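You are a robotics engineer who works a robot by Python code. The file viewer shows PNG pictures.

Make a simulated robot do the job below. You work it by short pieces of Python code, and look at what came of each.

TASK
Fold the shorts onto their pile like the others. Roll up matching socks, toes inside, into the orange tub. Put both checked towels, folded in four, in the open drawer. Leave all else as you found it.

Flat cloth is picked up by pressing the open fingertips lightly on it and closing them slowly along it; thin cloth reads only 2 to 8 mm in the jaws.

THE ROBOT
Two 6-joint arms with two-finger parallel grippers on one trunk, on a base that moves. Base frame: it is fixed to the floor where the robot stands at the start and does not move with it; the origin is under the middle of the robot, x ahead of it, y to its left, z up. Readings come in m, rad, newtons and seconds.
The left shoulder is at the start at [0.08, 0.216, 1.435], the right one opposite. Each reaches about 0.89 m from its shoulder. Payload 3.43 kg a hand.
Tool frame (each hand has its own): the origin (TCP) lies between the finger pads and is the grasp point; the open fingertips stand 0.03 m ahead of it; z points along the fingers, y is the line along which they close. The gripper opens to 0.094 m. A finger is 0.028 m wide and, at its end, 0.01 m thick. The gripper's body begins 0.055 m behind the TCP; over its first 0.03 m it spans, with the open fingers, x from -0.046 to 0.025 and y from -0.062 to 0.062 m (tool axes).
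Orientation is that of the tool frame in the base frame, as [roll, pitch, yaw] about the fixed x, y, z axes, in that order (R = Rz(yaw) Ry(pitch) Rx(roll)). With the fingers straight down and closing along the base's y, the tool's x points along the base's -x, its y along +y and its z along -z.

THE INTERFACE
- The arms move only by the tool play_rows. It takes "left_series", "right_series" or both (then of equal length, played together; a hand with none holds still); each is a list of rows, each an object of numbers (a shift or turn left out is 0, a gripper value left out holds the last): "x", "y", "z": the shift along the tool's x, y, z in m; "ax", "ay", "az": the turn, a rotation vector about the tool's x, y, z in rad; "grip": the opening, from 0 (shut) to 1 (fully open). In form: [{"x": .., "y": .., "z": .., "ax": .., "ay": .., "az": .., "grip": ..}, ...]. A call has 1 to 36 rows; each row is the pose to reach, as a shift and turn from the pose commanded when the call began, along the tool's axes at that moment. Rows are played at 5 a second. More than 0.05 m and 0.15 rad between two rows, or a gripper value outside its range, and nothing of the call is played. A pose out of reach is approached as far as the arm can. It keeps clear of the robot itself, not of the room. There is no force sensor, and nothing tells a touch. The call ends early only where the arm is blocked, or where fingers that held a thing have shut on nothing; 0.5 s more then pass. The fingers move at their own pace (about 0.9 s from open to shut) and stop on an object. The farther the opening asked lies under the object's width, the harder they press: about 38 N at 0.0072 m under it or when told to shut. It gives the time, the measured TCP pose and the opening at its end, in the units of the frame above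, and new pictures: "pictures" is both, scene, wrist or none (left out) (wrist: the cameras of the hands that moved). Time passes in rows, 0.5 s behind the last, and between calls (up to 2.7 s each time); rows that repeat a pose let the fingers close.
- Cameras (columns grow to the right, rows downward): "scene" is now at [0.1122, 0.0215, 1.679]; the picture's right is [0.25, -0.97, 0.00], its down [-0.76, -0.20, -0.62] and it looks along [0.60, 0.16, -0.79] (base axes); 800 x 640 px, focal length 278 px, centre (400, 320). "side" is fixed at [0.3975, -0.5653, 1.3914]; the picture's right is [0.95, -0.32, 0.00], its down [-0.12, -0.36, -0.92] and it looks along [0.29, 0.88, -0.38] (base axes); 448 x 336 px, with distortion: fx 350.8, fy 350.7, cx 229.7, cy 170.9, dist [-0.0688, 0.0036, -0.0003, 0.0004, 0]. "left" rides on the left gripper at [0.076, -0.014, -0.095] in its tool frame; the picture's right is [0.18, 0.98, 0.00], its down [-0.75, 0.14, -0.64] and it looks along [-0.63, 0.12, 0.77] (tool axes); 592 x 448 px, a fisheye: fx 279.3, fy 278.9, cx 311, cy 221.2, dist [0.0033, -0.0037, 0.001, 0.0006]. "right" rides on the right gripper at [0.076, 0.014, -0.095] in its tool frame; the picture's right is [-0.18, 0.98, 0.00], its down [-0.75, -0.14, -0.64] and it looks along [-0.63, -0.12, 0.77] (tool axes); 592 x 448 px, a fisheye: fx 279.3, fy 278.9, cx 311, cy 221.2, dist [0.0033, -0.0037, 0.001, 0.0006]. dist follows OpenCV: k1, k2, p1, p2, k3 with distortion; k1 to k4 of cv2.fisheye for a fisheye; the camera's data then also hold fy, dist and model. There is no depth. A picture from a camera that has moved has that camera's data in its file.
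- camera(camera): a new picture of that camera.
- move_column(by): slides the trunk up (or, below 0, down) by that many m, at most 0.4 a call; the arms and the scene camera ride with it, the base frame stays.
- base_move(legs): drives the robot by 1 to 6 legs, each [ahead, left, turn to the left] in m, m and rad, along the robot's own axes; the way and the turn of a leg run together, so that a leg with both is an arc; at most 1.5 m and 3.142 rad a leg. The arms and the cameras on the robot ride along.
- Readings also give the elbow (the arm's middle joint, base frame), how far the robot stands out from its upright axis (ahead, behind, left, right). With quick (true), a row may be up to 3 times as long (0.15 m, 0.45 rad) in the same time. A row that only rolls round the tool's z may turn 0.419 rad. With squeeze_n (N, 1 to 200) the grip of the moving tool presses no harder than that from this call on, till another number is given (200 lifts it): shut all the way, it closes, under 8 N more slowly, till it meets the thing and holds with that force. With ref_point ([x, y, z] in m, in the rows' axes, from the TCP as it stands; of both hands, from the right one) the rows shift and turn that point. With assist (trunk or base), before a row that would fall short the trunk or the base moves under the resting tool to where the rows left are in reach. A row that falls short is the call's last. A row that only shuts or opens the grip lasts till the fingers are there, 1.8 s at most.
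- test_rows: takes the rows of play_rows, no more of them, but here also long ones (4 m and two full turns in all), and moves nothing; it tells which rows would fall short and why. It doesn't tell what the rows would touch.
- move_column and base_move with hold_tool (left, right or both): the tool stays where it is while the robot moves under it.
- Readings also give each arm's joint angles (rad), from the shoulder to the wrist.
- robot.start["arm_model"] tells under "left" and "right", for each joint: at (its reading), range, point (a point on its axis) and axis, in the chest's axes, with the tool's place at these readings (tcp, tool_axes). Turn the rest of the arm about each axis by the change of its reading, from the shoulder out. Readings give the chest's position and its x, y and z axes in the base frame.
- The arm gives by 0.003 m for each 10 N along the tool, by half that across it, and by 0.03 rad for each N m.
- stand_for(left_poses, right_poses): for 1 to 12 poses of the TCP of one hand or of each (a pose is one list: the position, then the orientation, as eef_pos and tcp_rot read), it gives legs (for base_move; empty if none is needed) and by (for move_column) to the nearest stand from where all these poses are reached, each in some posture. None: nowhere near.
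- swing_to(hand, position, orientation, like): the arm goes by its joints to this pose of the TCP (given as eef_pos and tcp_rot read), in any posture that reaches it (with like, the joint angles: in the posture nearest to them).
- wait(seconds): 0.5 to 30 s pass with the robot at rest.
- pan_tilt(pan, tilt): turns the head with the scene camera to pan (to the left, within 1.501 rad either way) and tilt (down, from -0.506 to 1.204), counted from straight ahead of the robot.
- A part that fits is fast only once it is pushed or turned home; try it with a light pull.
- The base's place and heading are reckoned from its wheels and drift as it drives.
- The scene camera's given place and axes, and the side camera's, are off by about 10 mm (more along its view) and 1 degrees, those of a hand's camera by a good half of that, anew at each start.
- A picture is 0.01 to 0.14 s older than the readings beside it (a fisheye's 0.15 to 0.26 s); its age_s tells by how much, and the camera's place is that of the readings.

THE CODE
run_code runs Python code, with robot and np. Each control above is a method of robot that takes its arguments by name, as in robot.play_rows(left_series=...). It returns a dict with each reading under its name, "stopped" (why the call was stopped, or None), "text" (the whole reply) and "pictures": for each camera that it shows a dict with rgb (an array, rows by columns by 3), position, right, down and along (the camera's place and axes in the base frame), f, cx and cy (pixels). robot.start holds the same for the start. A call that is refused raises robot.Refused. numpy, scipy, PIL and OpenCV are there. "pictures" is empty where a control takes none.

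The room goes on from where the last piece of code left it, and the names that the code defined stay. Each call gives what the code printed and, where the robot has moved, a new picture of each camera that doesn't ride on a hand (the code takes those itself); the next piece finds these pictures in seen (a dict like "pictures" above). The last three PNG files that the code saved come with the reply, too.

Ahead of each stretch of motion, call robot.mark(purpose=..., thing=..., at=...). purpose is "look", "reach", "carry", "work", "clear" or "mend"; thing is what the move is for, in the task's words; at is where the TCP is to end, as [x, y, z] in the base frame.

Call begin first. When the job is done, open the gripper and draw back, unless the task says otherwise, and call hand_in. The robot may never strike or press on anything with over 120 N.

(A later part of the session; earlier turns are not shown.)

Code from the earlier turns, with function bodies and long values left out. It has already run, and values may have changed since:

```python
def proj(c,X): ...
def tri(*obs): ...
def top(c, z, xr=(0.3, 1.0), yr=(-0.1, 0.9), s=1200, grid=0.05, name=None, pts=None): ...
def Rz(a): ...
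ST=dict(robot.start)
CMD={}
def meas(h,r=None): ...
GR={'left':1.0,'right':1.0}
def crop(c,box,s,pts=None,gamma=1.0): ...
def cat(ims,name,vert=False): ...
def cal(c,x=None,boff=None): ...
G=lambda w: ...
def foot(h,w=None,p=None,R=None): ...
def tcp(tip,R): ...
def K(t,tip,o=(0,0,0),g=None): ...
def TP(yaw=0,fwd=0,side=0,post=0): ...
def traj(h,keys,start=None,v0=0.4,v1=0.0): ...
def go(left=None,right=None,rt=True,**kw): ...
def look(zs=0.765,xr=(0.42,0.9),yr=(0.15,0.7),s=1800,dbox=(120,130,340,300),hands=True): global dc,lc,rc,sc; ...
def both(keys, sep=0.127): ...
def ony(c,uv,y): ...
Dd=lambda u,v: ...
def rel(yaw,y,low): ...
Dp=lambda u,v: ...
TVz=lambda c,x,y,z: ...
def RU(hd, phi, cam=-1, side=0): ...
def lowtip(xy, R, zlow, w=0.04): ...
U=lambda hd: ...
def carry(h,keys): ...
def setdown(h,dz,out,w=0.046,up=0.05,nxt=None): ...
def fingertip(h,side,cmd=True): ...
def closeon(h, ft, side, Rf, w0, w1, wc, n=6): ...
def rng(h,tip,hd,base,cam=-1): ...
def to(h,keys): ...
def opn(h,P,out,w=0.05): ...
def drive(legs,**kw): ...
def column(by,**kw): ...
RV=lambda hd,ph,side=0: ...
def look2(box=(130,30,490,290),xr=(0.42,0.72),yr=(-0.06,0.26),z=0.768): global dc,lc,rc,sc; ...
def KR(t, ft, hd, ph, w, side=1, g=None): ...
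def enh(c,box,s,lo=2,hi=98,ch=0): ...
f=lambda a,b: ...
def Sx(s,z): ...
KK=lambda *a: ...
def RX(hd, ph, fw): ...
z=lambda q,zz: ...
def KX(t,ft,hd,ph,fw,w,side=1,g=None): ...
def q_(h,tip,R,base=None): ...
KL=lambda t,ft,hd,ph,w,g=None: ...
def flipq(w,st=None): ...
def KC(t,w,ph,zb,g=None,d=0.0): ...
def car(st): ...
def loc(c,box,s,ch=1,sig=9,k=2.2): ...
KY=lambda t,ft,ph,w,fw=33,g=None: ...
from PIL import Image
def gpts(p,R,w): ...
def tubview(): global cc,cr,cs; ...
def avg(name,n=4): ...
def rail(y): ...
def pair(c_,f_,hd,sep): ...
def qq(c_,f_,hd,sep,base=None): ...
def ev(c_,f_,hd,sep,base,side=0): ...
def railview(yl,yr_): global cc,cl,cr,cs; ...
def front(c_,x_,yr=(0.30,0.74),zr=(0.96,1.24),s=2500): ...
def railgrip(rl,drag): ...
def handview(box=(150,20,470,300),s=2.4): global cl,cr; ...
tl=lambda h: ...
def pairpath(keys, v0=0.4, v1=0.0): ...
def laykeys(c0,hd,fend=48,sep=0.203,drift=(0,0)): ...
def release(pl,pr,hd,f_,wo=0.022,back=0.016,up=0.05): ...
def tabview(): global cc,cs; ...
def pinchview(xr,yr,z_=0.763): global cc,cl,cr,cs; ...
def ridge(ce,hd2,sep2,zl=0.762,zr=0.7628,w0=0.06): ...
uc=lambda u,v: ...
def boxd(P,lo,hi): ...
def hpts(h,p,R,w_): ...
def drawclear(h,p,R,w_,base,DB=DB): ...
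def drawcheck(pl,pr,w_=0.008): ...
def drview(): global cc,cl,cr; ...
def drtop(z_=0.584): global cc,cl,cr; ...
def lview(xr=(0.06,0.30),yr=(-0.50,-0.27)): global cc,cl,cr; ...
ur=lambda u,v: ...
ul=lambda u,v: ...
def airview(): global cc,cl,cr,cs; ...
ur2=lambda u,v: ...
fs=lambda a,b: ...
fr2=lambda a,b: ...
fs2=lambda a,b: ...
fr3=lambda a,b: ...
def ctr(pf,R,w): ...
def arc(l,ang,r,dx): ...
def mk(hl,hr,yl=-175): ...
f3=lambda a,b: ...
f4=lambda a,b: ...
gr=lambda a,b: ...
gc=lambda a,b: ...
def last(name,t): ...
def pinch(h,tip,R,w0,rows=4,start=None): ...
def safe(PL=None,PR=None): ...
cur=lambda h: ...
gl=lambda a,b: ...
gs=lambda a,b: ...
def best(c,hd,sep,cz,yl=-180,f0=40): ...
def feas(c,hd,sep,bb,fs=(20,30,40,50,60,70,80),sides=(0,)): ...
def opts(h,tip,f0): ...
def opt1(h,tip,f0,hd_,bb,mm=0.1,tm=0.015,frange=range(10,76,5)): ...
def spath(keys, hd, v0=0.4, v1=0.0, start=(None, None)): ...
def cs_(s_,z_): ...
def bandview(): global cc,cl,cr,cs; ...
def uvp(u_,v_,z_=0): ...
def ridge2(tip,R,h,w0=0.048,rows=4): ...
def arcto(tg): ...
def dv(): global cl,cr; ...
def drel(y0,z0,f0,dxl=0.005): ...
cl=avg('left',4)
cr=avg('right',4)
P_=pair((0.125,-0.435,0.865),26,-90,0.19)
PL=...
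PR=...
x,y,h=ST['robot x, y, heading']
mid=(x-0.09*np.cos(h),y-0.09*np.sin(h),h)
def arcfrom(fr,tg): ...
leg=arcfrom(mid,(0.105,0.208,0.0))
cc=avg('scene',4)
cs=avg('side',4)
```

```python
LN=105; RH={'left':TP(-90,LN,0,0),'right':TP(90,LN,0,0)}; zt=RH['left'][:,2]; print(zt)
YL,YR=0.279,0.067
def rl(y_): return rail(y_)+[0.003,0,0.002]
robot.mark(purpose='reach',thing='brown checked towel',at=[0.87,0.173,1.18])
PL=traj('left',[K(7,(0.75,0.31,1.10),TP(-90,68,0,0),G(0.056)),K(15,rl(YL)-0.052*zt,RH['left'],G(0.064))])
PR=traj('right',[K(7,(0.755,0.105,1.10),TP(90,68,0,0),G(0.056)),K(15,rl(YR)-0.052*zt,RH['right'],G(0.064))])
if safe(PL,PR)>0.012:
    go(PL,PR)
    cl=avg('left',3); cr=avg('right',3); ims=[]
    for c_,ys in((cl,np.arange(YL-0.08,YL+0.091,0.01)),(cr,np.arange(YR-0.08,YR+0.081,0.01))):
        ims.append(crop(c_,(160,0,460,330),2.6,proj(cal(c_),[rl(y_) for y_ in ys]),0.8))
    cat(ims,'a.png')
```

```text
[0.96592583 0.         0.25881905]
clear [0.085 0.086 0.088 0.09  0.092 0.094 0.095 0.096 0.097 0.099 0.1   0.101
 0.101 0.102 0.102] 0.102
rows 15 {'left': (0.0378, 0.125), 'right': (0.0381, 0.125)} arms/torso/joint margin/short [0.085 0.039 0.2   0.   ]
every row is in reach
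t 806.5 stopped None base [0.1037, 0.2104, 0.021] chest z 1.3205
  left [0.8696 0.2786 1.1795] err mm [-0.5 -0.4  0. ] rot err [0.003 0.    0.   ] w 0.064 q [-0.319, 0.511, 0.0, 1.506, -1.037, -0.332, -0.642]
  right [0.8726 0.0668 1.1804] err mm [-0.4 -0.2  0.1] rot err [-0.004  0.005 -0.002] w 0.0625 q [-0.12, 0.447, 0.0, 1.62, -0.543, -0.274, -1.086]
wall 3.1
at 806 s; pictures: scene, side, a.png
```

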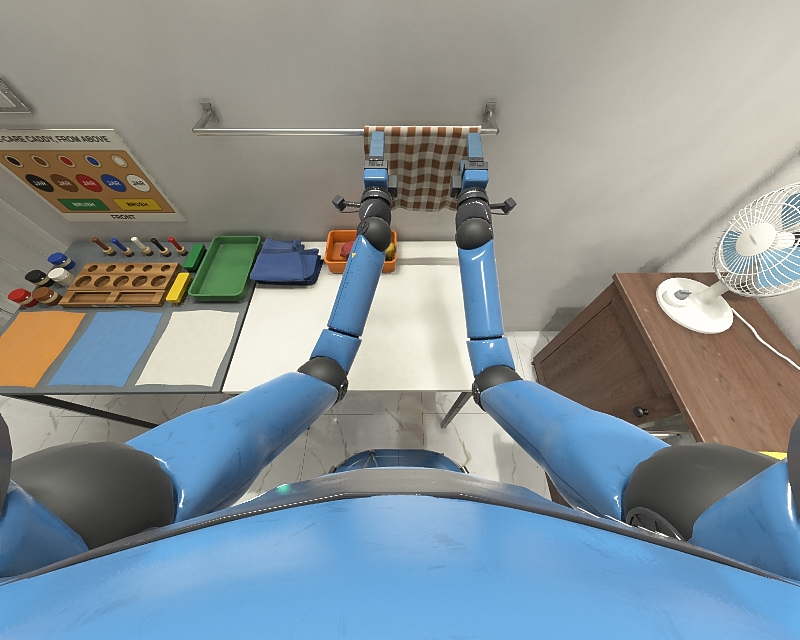

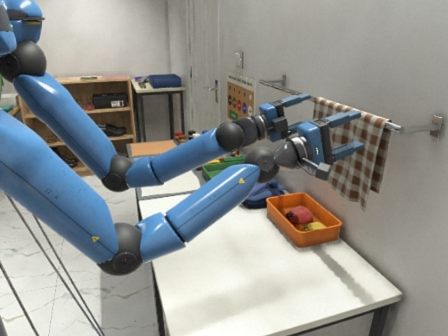

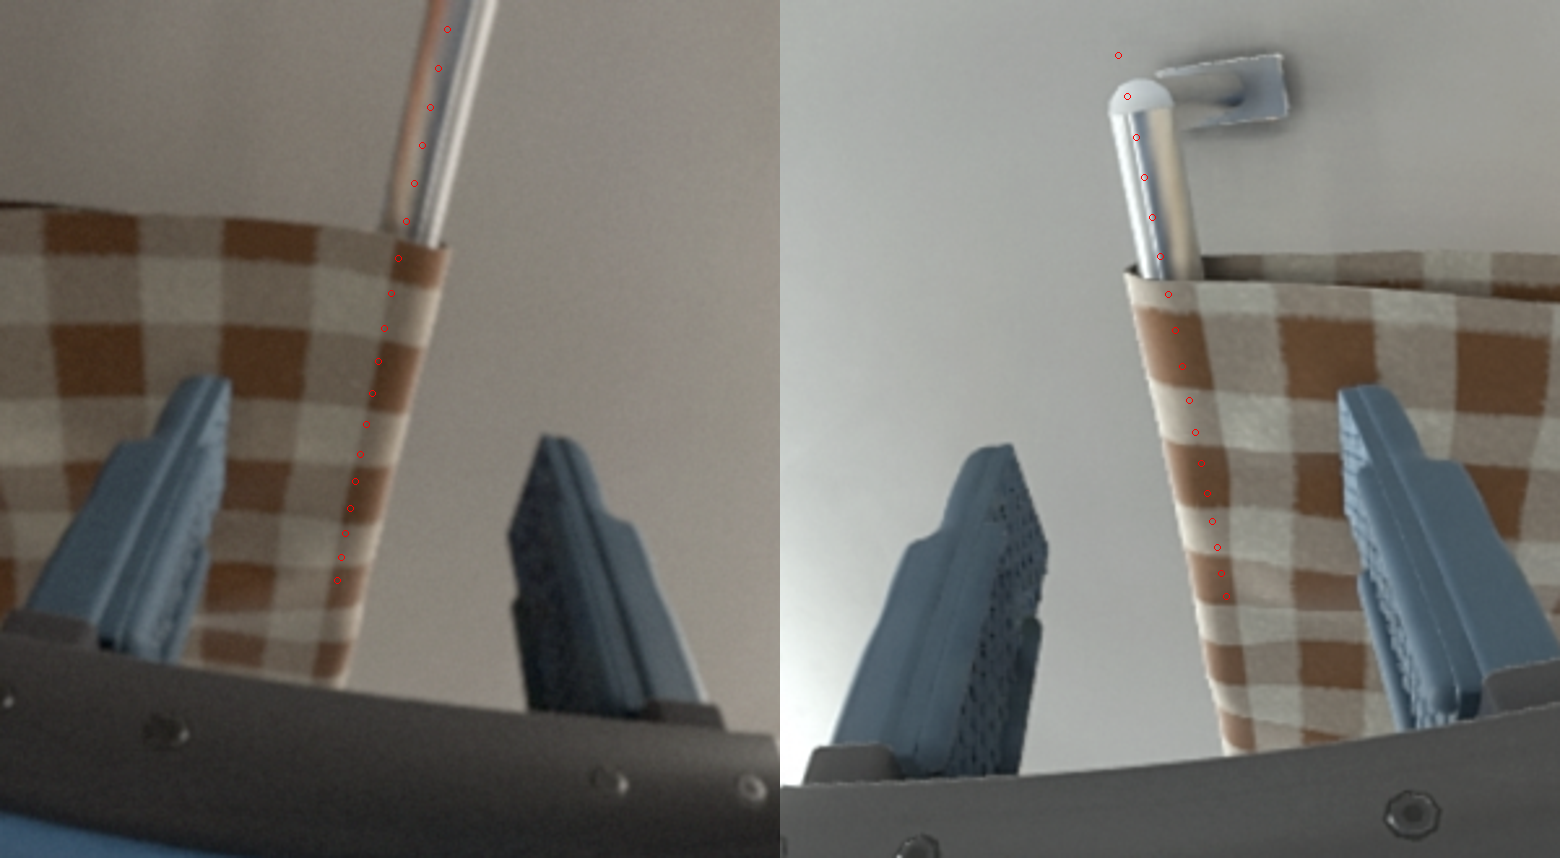

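```python
cl=avg('left',4); cr=avg('right',4); cc=avg('scene',5); cs=avg('side',5)
def yzview(c_,x_,yr,zr=(1.175,1.225),s=8000): 
    return front(cal(c_),x_,yr,zr,s)
ims=[yzview(cl,0.9475,(0.27,0.37)),yzview(cr,0.952,(-0.015,0.085))]
im2=[yzview(cc,0.9475,(0.27,0.37)),yzview(cc,0.952,(-0.015,0.085))]
cat(ims,'t.png'); a_=Image.open('t.png').copy(); cat(im2,'t.png'); cat([a_,Image.open('t.png').copy()],'a.png',vert=True)
print(rl(0.33),rl(0.02),cal(cl)['position'],cal(cr)['position'],cal(cc)['position'])
```

```text
[0.9486165 0.33      1.200516 ] [0.9528015 0.02      1.201756 ] [0.77389268 0.35661169 1.14575929] [ 0.78792875 -0.0087003   1.14592787] [0.21699418 0.21265308 1.5402992 ]
at 806 s; pictures: t.png, a.png
```

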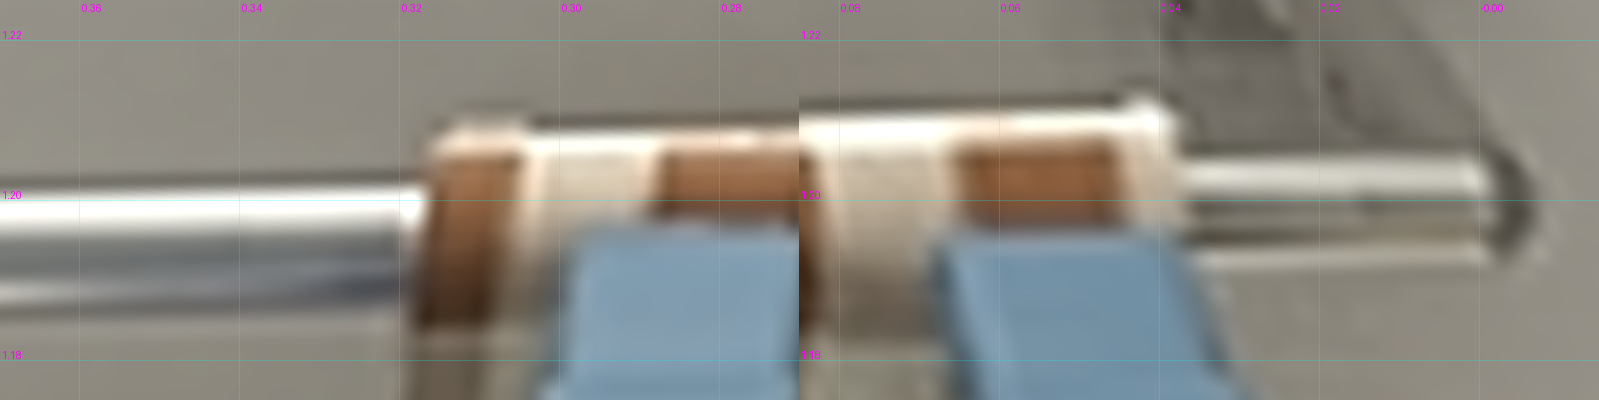

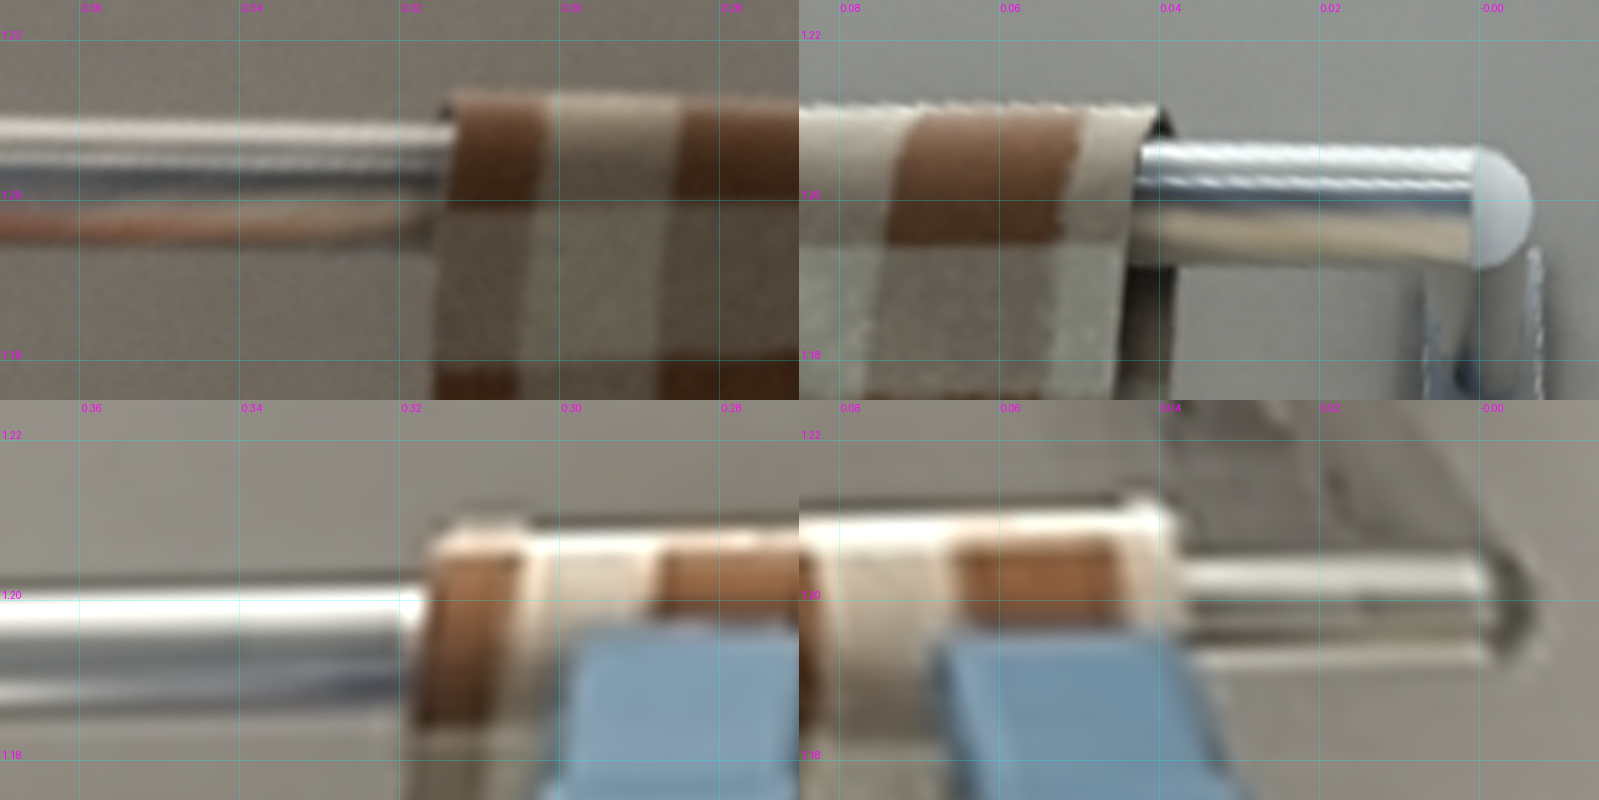

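```python
top(cal(cc),1.199,(0.90,0.99),(-0.03,0.76),s=2000,name='a.png',grid=0.02)
# hand-camera only: distance from the check period and from the rail's width
for c_,nm in((cl,'L'),(cr,'R')):
    ims=[front(cal(c_),x_,(0.03,0.33),(1.17,1.225),5000) for x_ in(0.933,0.943)]
    cat(ims,'t%s.png'%nm,vert=True)
cat([Image.open('tL.png'),Image.open('tR.png')],'b.png',vert=True)
# where the side camera sees the fingertips
cs_=cal(cs); crop(cs,(255,80,410,175),9,proj(cs_,foot('left')+foot('right')),0.8).save('c.png')
```

```text
at 806 s; pictures: tR.png, b.png, c.png
```

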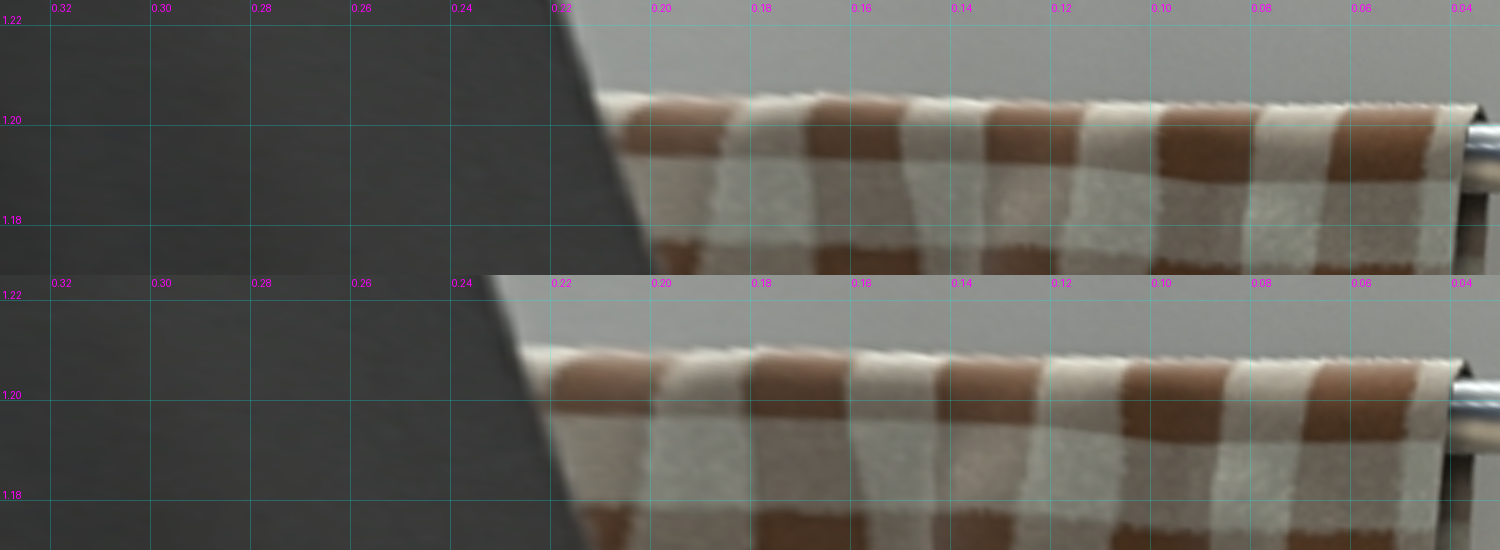

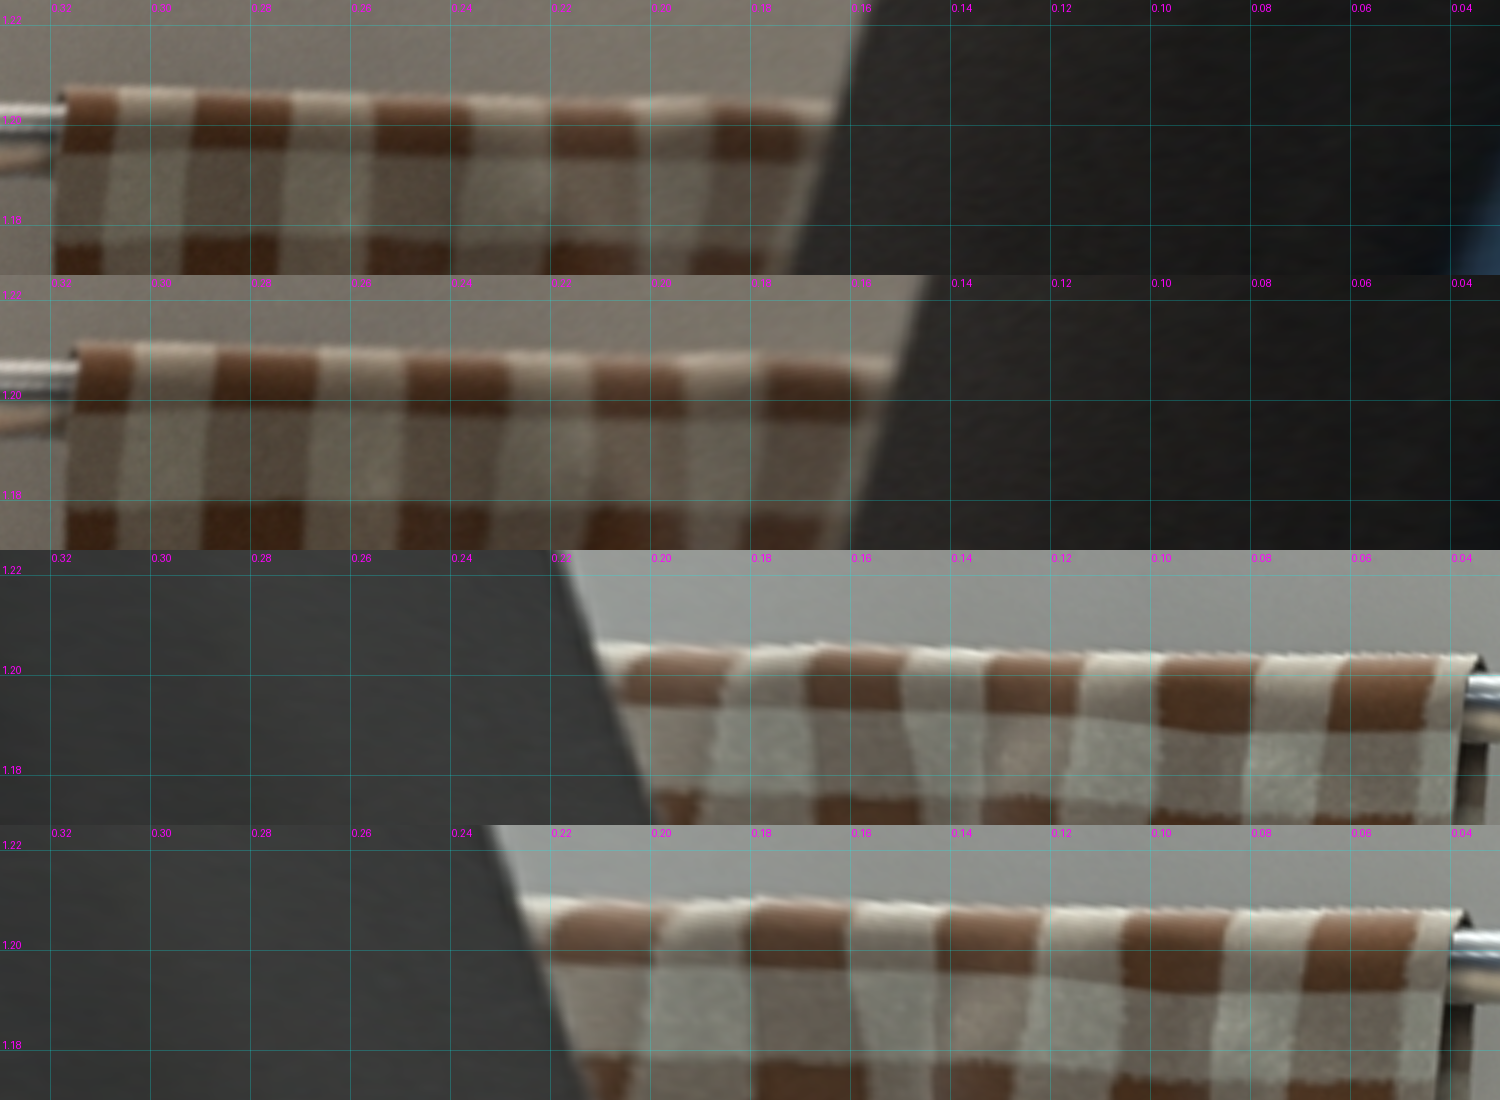

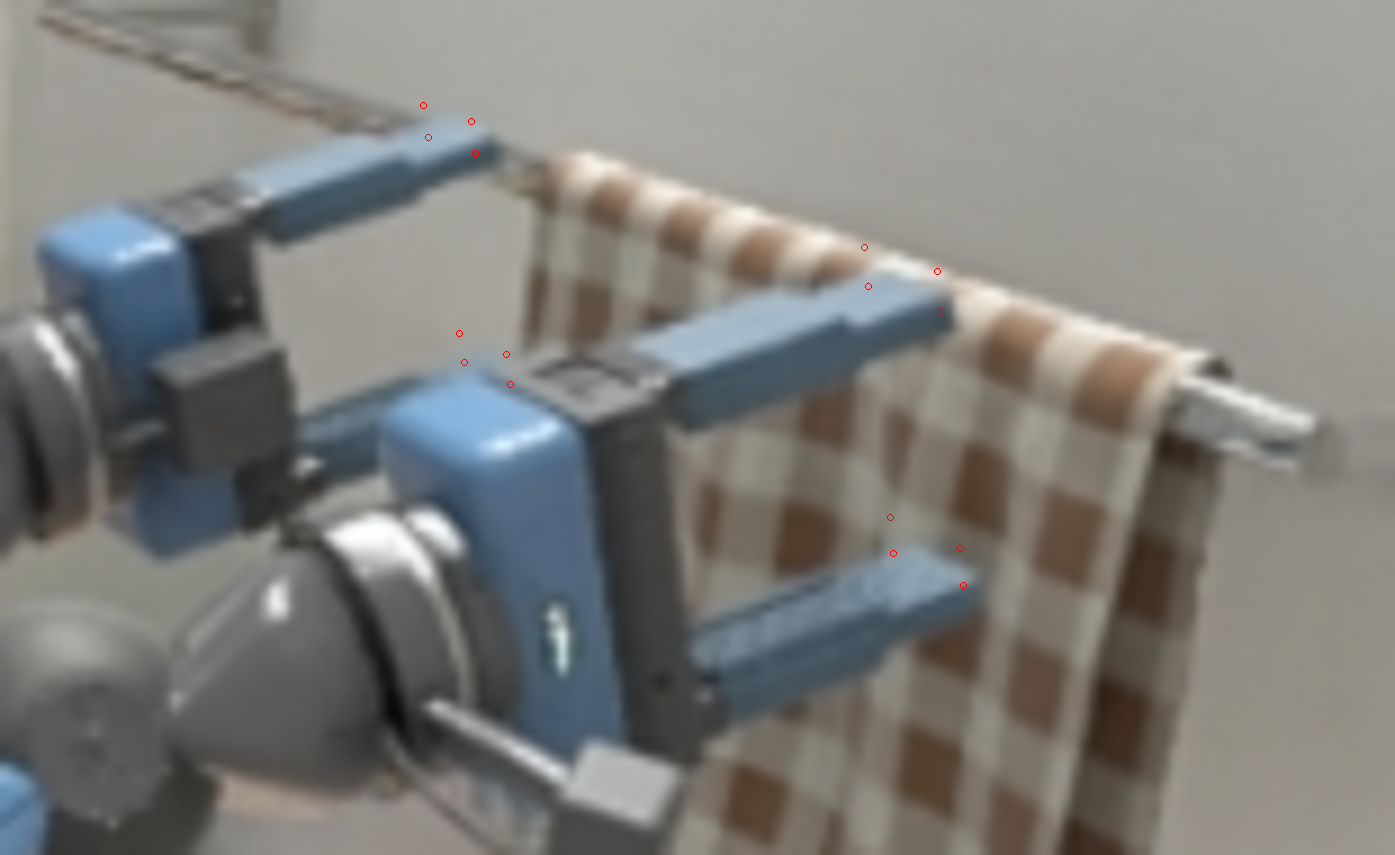

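```python
def rl(y_): return np.array([0.948-0.04*(y_-0.19),y_,1.200])
YL,YR=0.284,0.072
RH={'left':TP(-90,LN,0,2),'right':TP(90,LN,0,2)}; zt=RH['left'][:,2]; RC={'left':rl(YL),'right':rl(YR)}
robot.mark(purpose='reach',thing='brown checked towel',at=[0.933,0.178,1.196])
P={}
for h in RC:
    a_=traj(h,[K(3,RC[h]-0.022*zt,RH[h],G(0.072)),K(8,RC[h]+0.013*zt,RH[h],G(0.072))]); p=a_[-1][0]
    a_+=[(p,RH[h],G(w_)) for w_ in(0.06,0.048,0.038,0.030)]
    P[h]=a_
go(P['left'],P['right'],squeeze_n=10)
def rv():
    global cl,cr,cs
    cl=avg('left',2); cr=avg('right',2); cs=avg('side',2)
    cat([crop(cl,(170,20,430,280),3,None,0.7),crop(cr,(190,20,450,280),3,None,0.7)],'a.png'); crop(cs,(275,80,410,225),6,None,0.8).save('b.png')
rv()
```

```text
rows 12 {'left': (0.0096, 0.015), 'right': (0.0118, 0.015)} arms/torso/joint margin/short [0.102 0.138 0.985 0.   ]
every row is in reach
t 812.1 stopped None base [0.1037, 0.2104, 0.021] chest z 1.3205
  left [0.9279 0.2838 1.1958] err mm [0.1 0.4 0.2] rot err [ 0.003  0.003 -0.004] w 0.0302 q [-0.291, 0.688, 0.0, 1.253, -1.246, -0.304, -0.421]
  right [0.9359 0.0713 1.1962] err mm [-0.4 -0.1  0.6] rot err [-0.003  0.004 -0.002] w 0.03 q [-0.099, 0.632, 0.0, 1.354, -0.513, -0.176, -1.089]
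wall 15.6
at 812 s; pictures: scene, side, a.png, b.png
```

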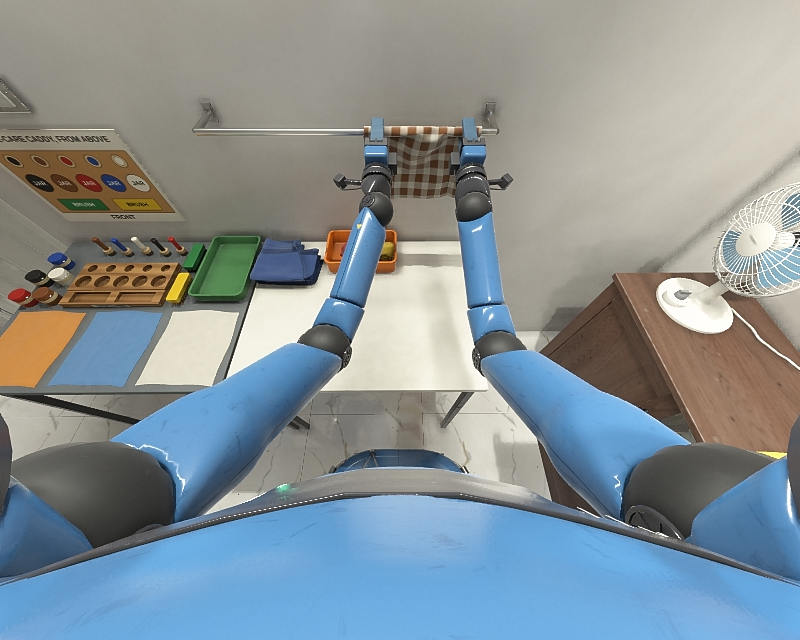

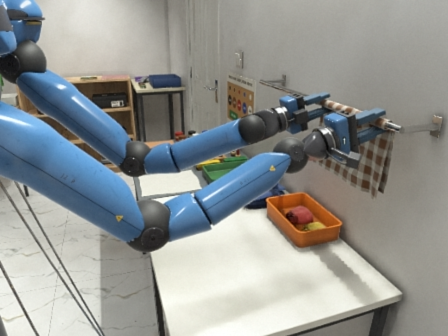

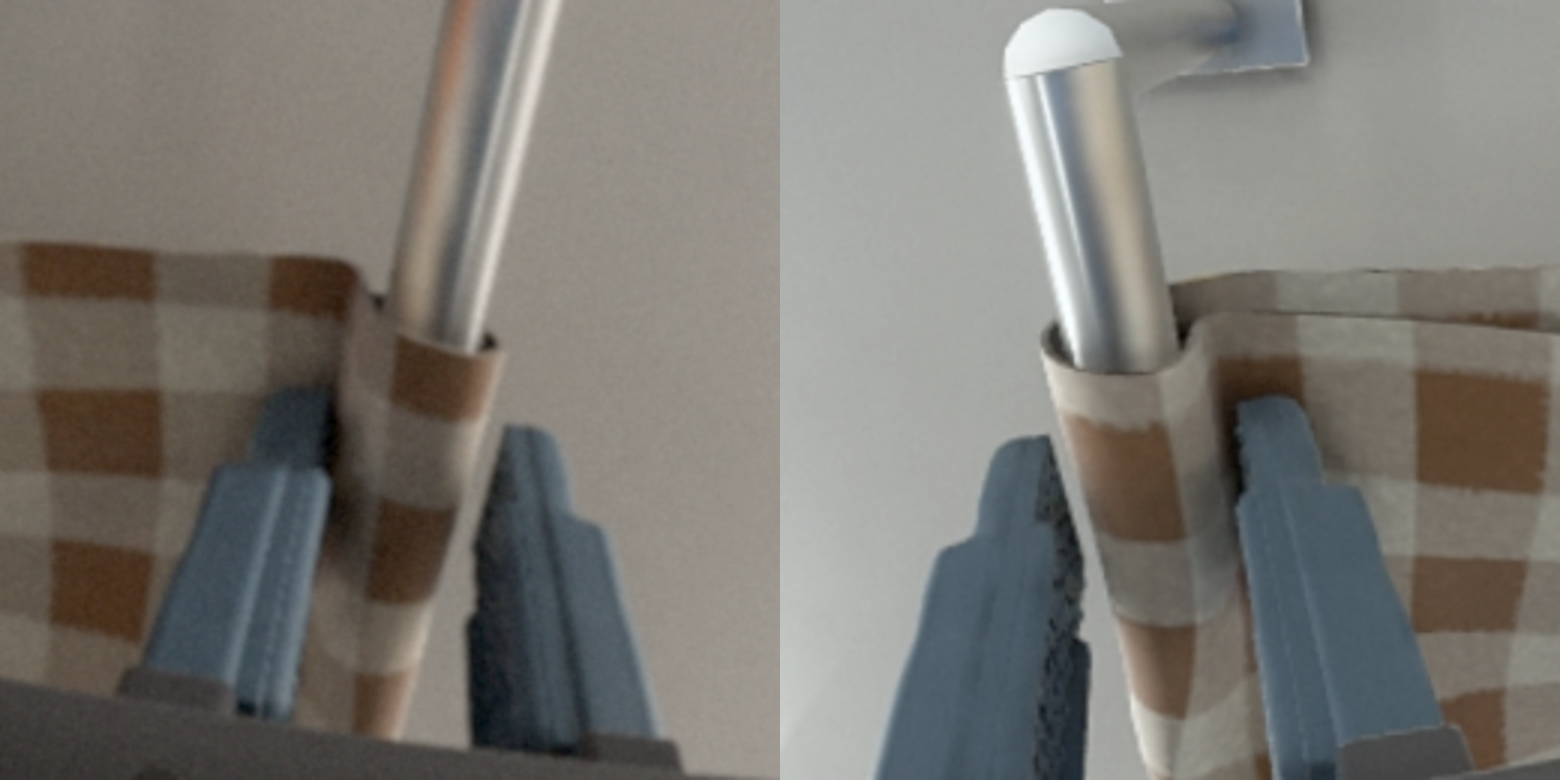

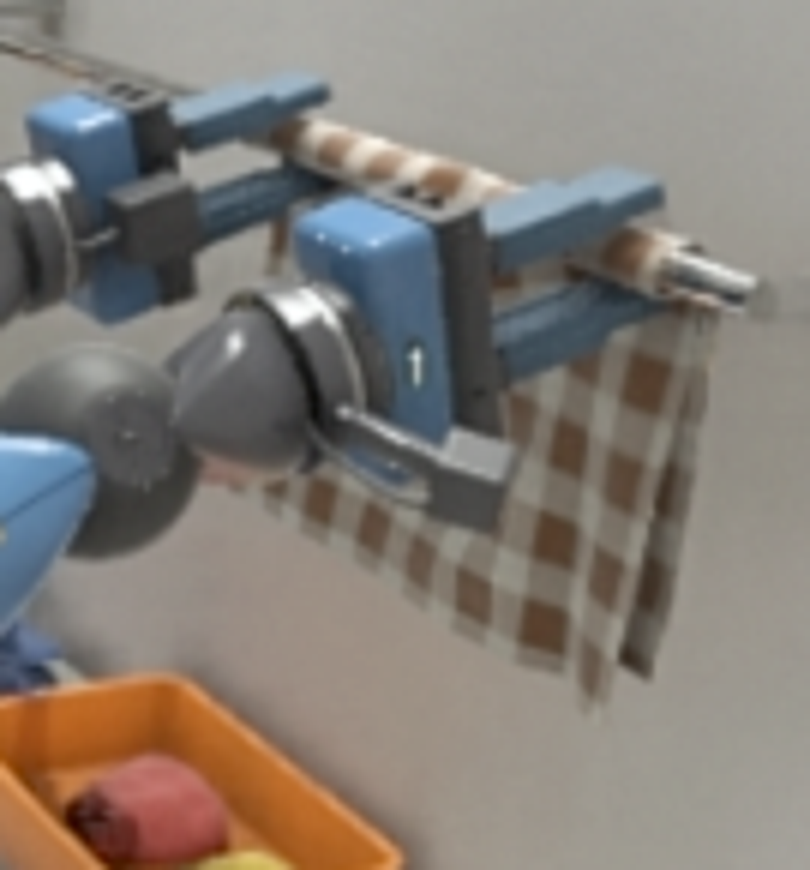

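```python
robot.mark(purpose='work',thing='brown checked towel',at=[0.903,0.177,1.188])
go([(CMD['left'][0],RH['left'],0.0)],[(CMD['right'][0],RH['right'],0.0)],squeeze_n=10)
ew={h:float((meas(h)[0]-CMD[h][0])@np.array([-zt[2],0,zt[0]])) for h in RC}; print(ew)
if all(0.012<ST[h+'_gripper_width']<0.025 and abs(ew[h])<0.003 for h in RC):
    ds=[0.010,0.007,0.004,0.001,-0.001,-0.0025,-0.004,-0.0055,-0.007,-0.0085,-0.010,-0.0115,-0.013,-0.015,-0.018]
    P={h:[(tcp(RC[h]+d_*zt+ew[h]*np.array([-zt[2],0,zt[0]]),RH[h]),RH[h],0.0) for d_ in ds] for h in RC}
    go(P['left'],P['right'],squeeze_n=10)
rv()
```

```text
rows 1 {'left': (0.0, 0.0), 'right': (0.0, 0.0)} arms/torso/joint margin/short [0.102 0.176 1.216 0.   ]
every row is in reach
t 814.2 stopped None base [0.1037, 0.2104, 0.021] chest z 1.3204
  left [0.9281 0.2836 1.1945] err mm [ 0.3  0.2 -1.1] rot err [-0.     0.007 -0.004] w 0.0187 q [-0.293, 0.684, 0.0, 1.257, -1.239, -0.305, -0.424]
  right [0.9359 0.0713 1.1951] err mm [-0.4 -0.1 -0.5] rot err [-0.003  0.005 -0.002] w 0.019 q [-0.099, 0.628, 0.0, 1.36, -0.508, -0.182, -1.098]
wall 6.6
{'left': -0.001132016369103023, 'right': -0.0003768169722086733}
rows 15 {'left': (0.0032, 0.0), 'right': (0.003, 0.0)} arms/torso/joint margin/short [0.102 0.153 1.085 0.   ]
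every row is in reach
t 818.4 stopped None base [0.1037, 0.2104, 0.021] chest z 1.3205
  left [0.8983 0.2823 1.187 ] err mm [ 0.1 -0.1  0.5] rot err [ 0.002 -0.002 -0.004] w 0.01 q [-0.309, 0.597, 0.0, 1.384, -1.169, -0.33, -0.508]
  right [0.9052 0.0701 1.1894] err mm [-1.3 -0.3  2.2] rot err [-0.     0.004 -0.002] w 0.0107 q [-0.105, 0.541, 0.0, 1.494, -0.431, -0.223, -1.173]
wall 13.1
at 819 s; pictures: scene, side, a.png, b.png
```

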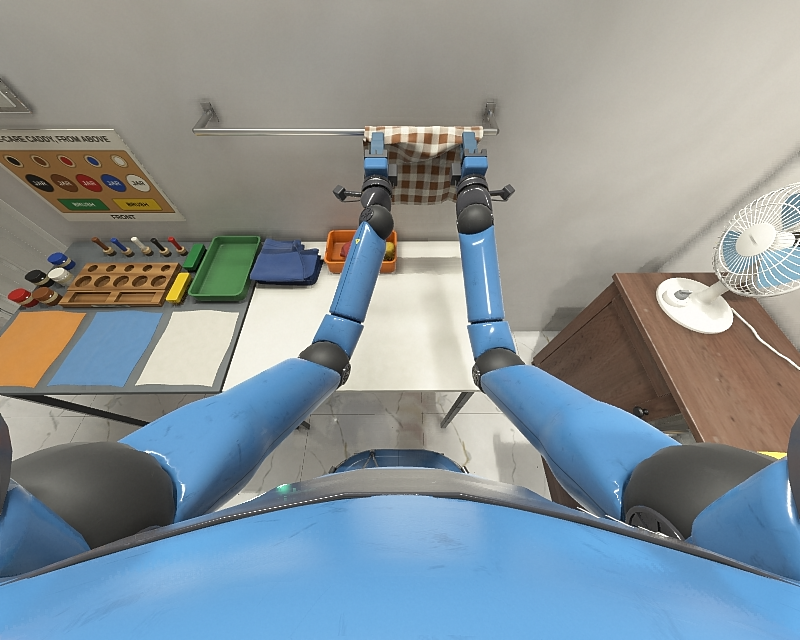

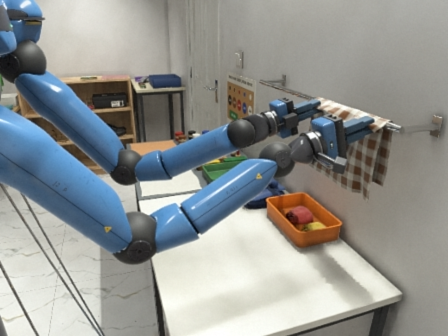

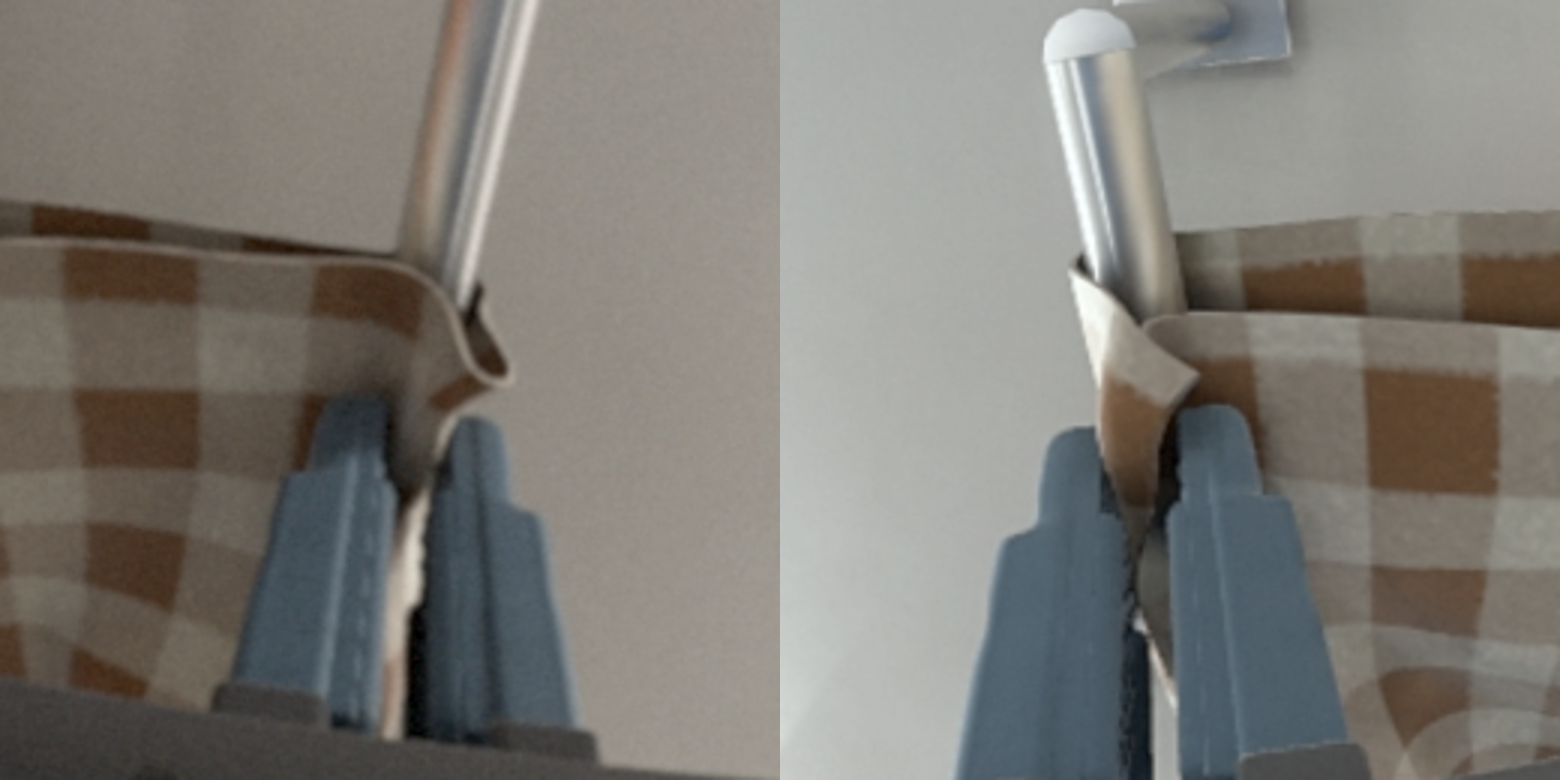

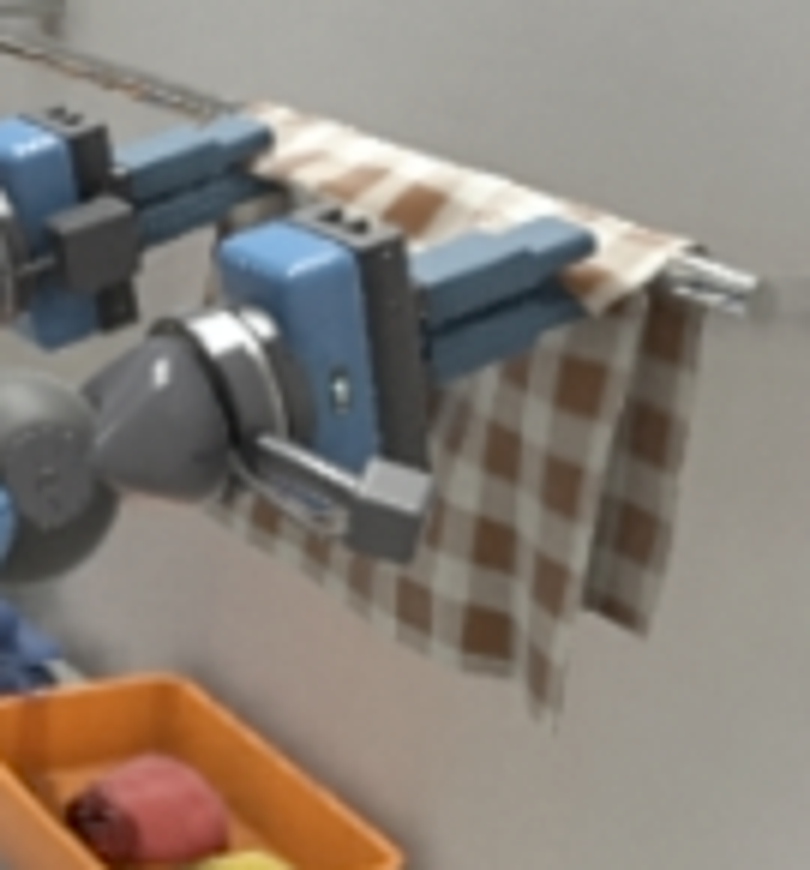

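```python
robot.mark(purpose='carry',thing='brown checked towel',at=[0.74,0.145,1.015])
c0=(tl('left')+tl('right'))/2; print(c0)
PL,PR=pairpath([(1,c0-0.001*zt,105,2,0.212,0.0),(5,(0.875,0.177,1.213),96,2,0.214,0.0),(10,(0.785,0.173,1.218),82,-2,0.218,0.0),(14,(0.735,0.165,1.18),70,-13,0.22,0.0),(20,(0.742,0.145,1.06),54,-32,0.22,0.0),(25,(0.752,0.135,0.995),46,-40,0.22,0.0)])
if safe(PL,PR)>0.012:
    go(PL,PR,squeeze_n=20)
    cl=avg('left',2); cr=avg('right',2); cs=avg('side',2); cc=avg('scene',2)
    cat([crop(cl,(20,0,440,330),1.9,None,0.7),crop(cr,(170,0,590,330),1.9,None,0.7)],'a.png')
    cat([crop(cs,(200,150,310,305),5,None,0.8),crop(cc,(360,220,490,340),6.4,None,0.8)],'b.png')
```

```text
[0.93129918 0.17739321 1.19461299]
clear [0.102 0.103 0.104 0.106 0.107 0.109 0.11  0.109 0.107 0.103 0.097 0.091
 0.088] 0.088
rows 25 {'left': (0.0248, 0.08), 'right': (0.022, 0.08)} arms/torso/joint margin/short [0.088 0.067 0.202 0.   ]
every row is in reach
t 824.9 stopped None base [0.1037, 0.2104, 0.021] chest z 1.3205
  left [0.8056 0.233  1.0161] err mm [-0.6 -0.1  0.3] rot err [ 0.002 -0.     0.003] w 0.0027 q [-0.22, 0.567, 0.0, 1.52, 0.36, -1.363, -2.012]
  right [0.6642 0.065  1.0167] err mm [-0.6  0.4  0.9] rot err [-0.001  0.003  0.005] w 0.0025 q [-0.401, 0.262, 0.0, 2.021, -0.726, -1.792, -0.801]
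wall 25.6
at 825 s; pictures: scene, side, a.png, b.png
```

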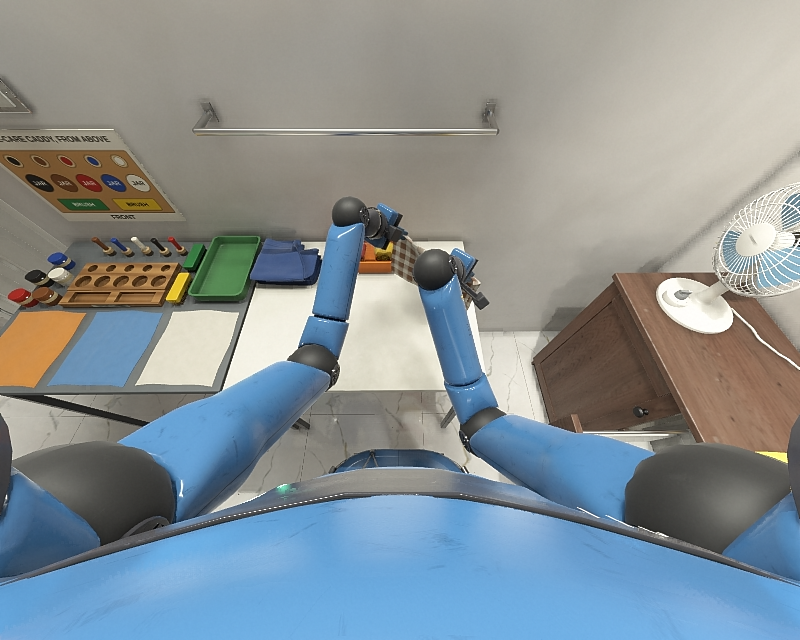

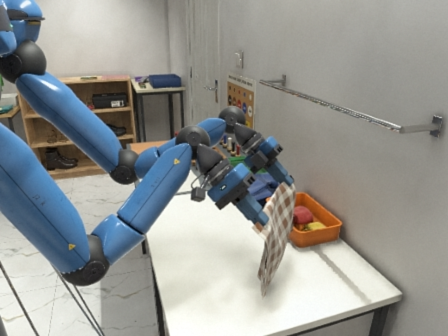

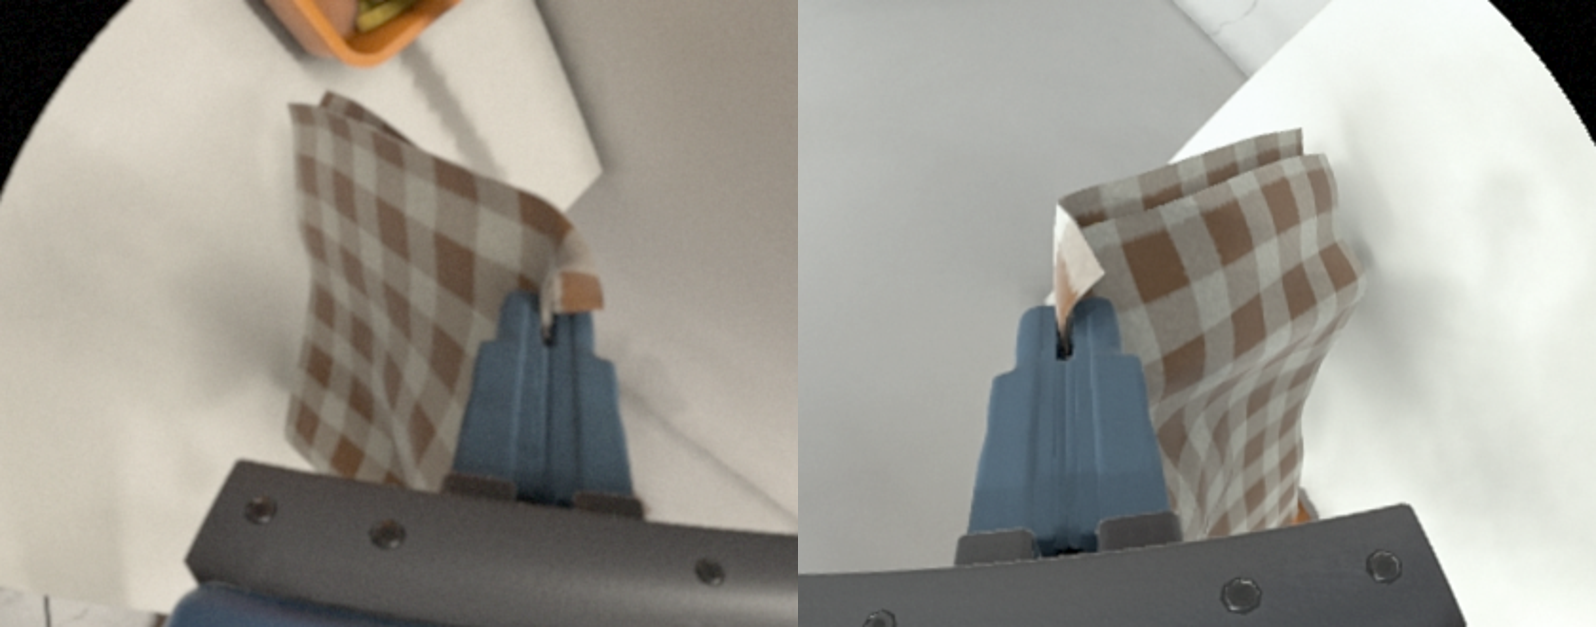

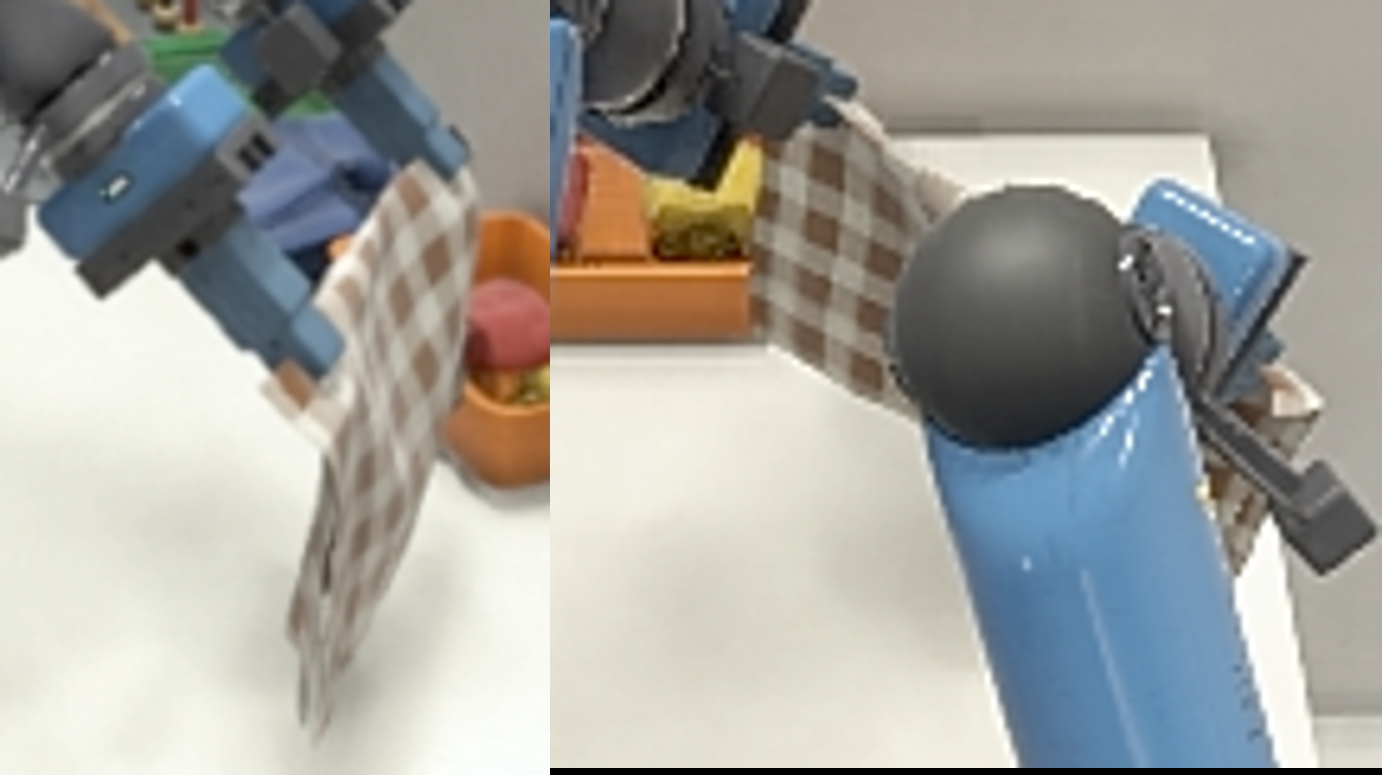

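```python
cl=avg('left',3); cr=avg('right',3); cs=avg('side',4); cc=avg('scene',3)
cat([crop(cl,(150,30,250,130),7,None,0.7),crop(cr,(400,50,490,170),5.8,None,0.7),crop(cs,(250,260,285,305),15,None,0.8)],'a.png')
for nm,uv_ in(('front',(447.5,81.5)),('back',(435,68))):
    for sv in((261.2,296.5),(263.3,298.6)):
        print(nm,sv,tri((cal(cr),uv_),(cal(cs),sv)))
print(tri((cal(cl),(172.5,54.5)),(cal(cc),(393.5,273.5))))
```

```text
front (261.2, 296.5) (array([0.6811, 0.0396, 0.7958]), [0.0021, 0.0021])
front (263.3, 298.6) (array([0.6858, 0.0391, 0.7876]), [0.0012, 0.0012])
back (261.2, 296.5) (array([0.6745, 0.0233, 0.8125]), [0.0034, 0.0034])
back (263.3, 298.6) (array([0.6789, 0.0223, 0.8051]), [0.0025, 0.0025])
(array([0.8491, 0.2472, 0.7905]), [0.0006, 0.0006])
at 826 s; pictures: a.png
```

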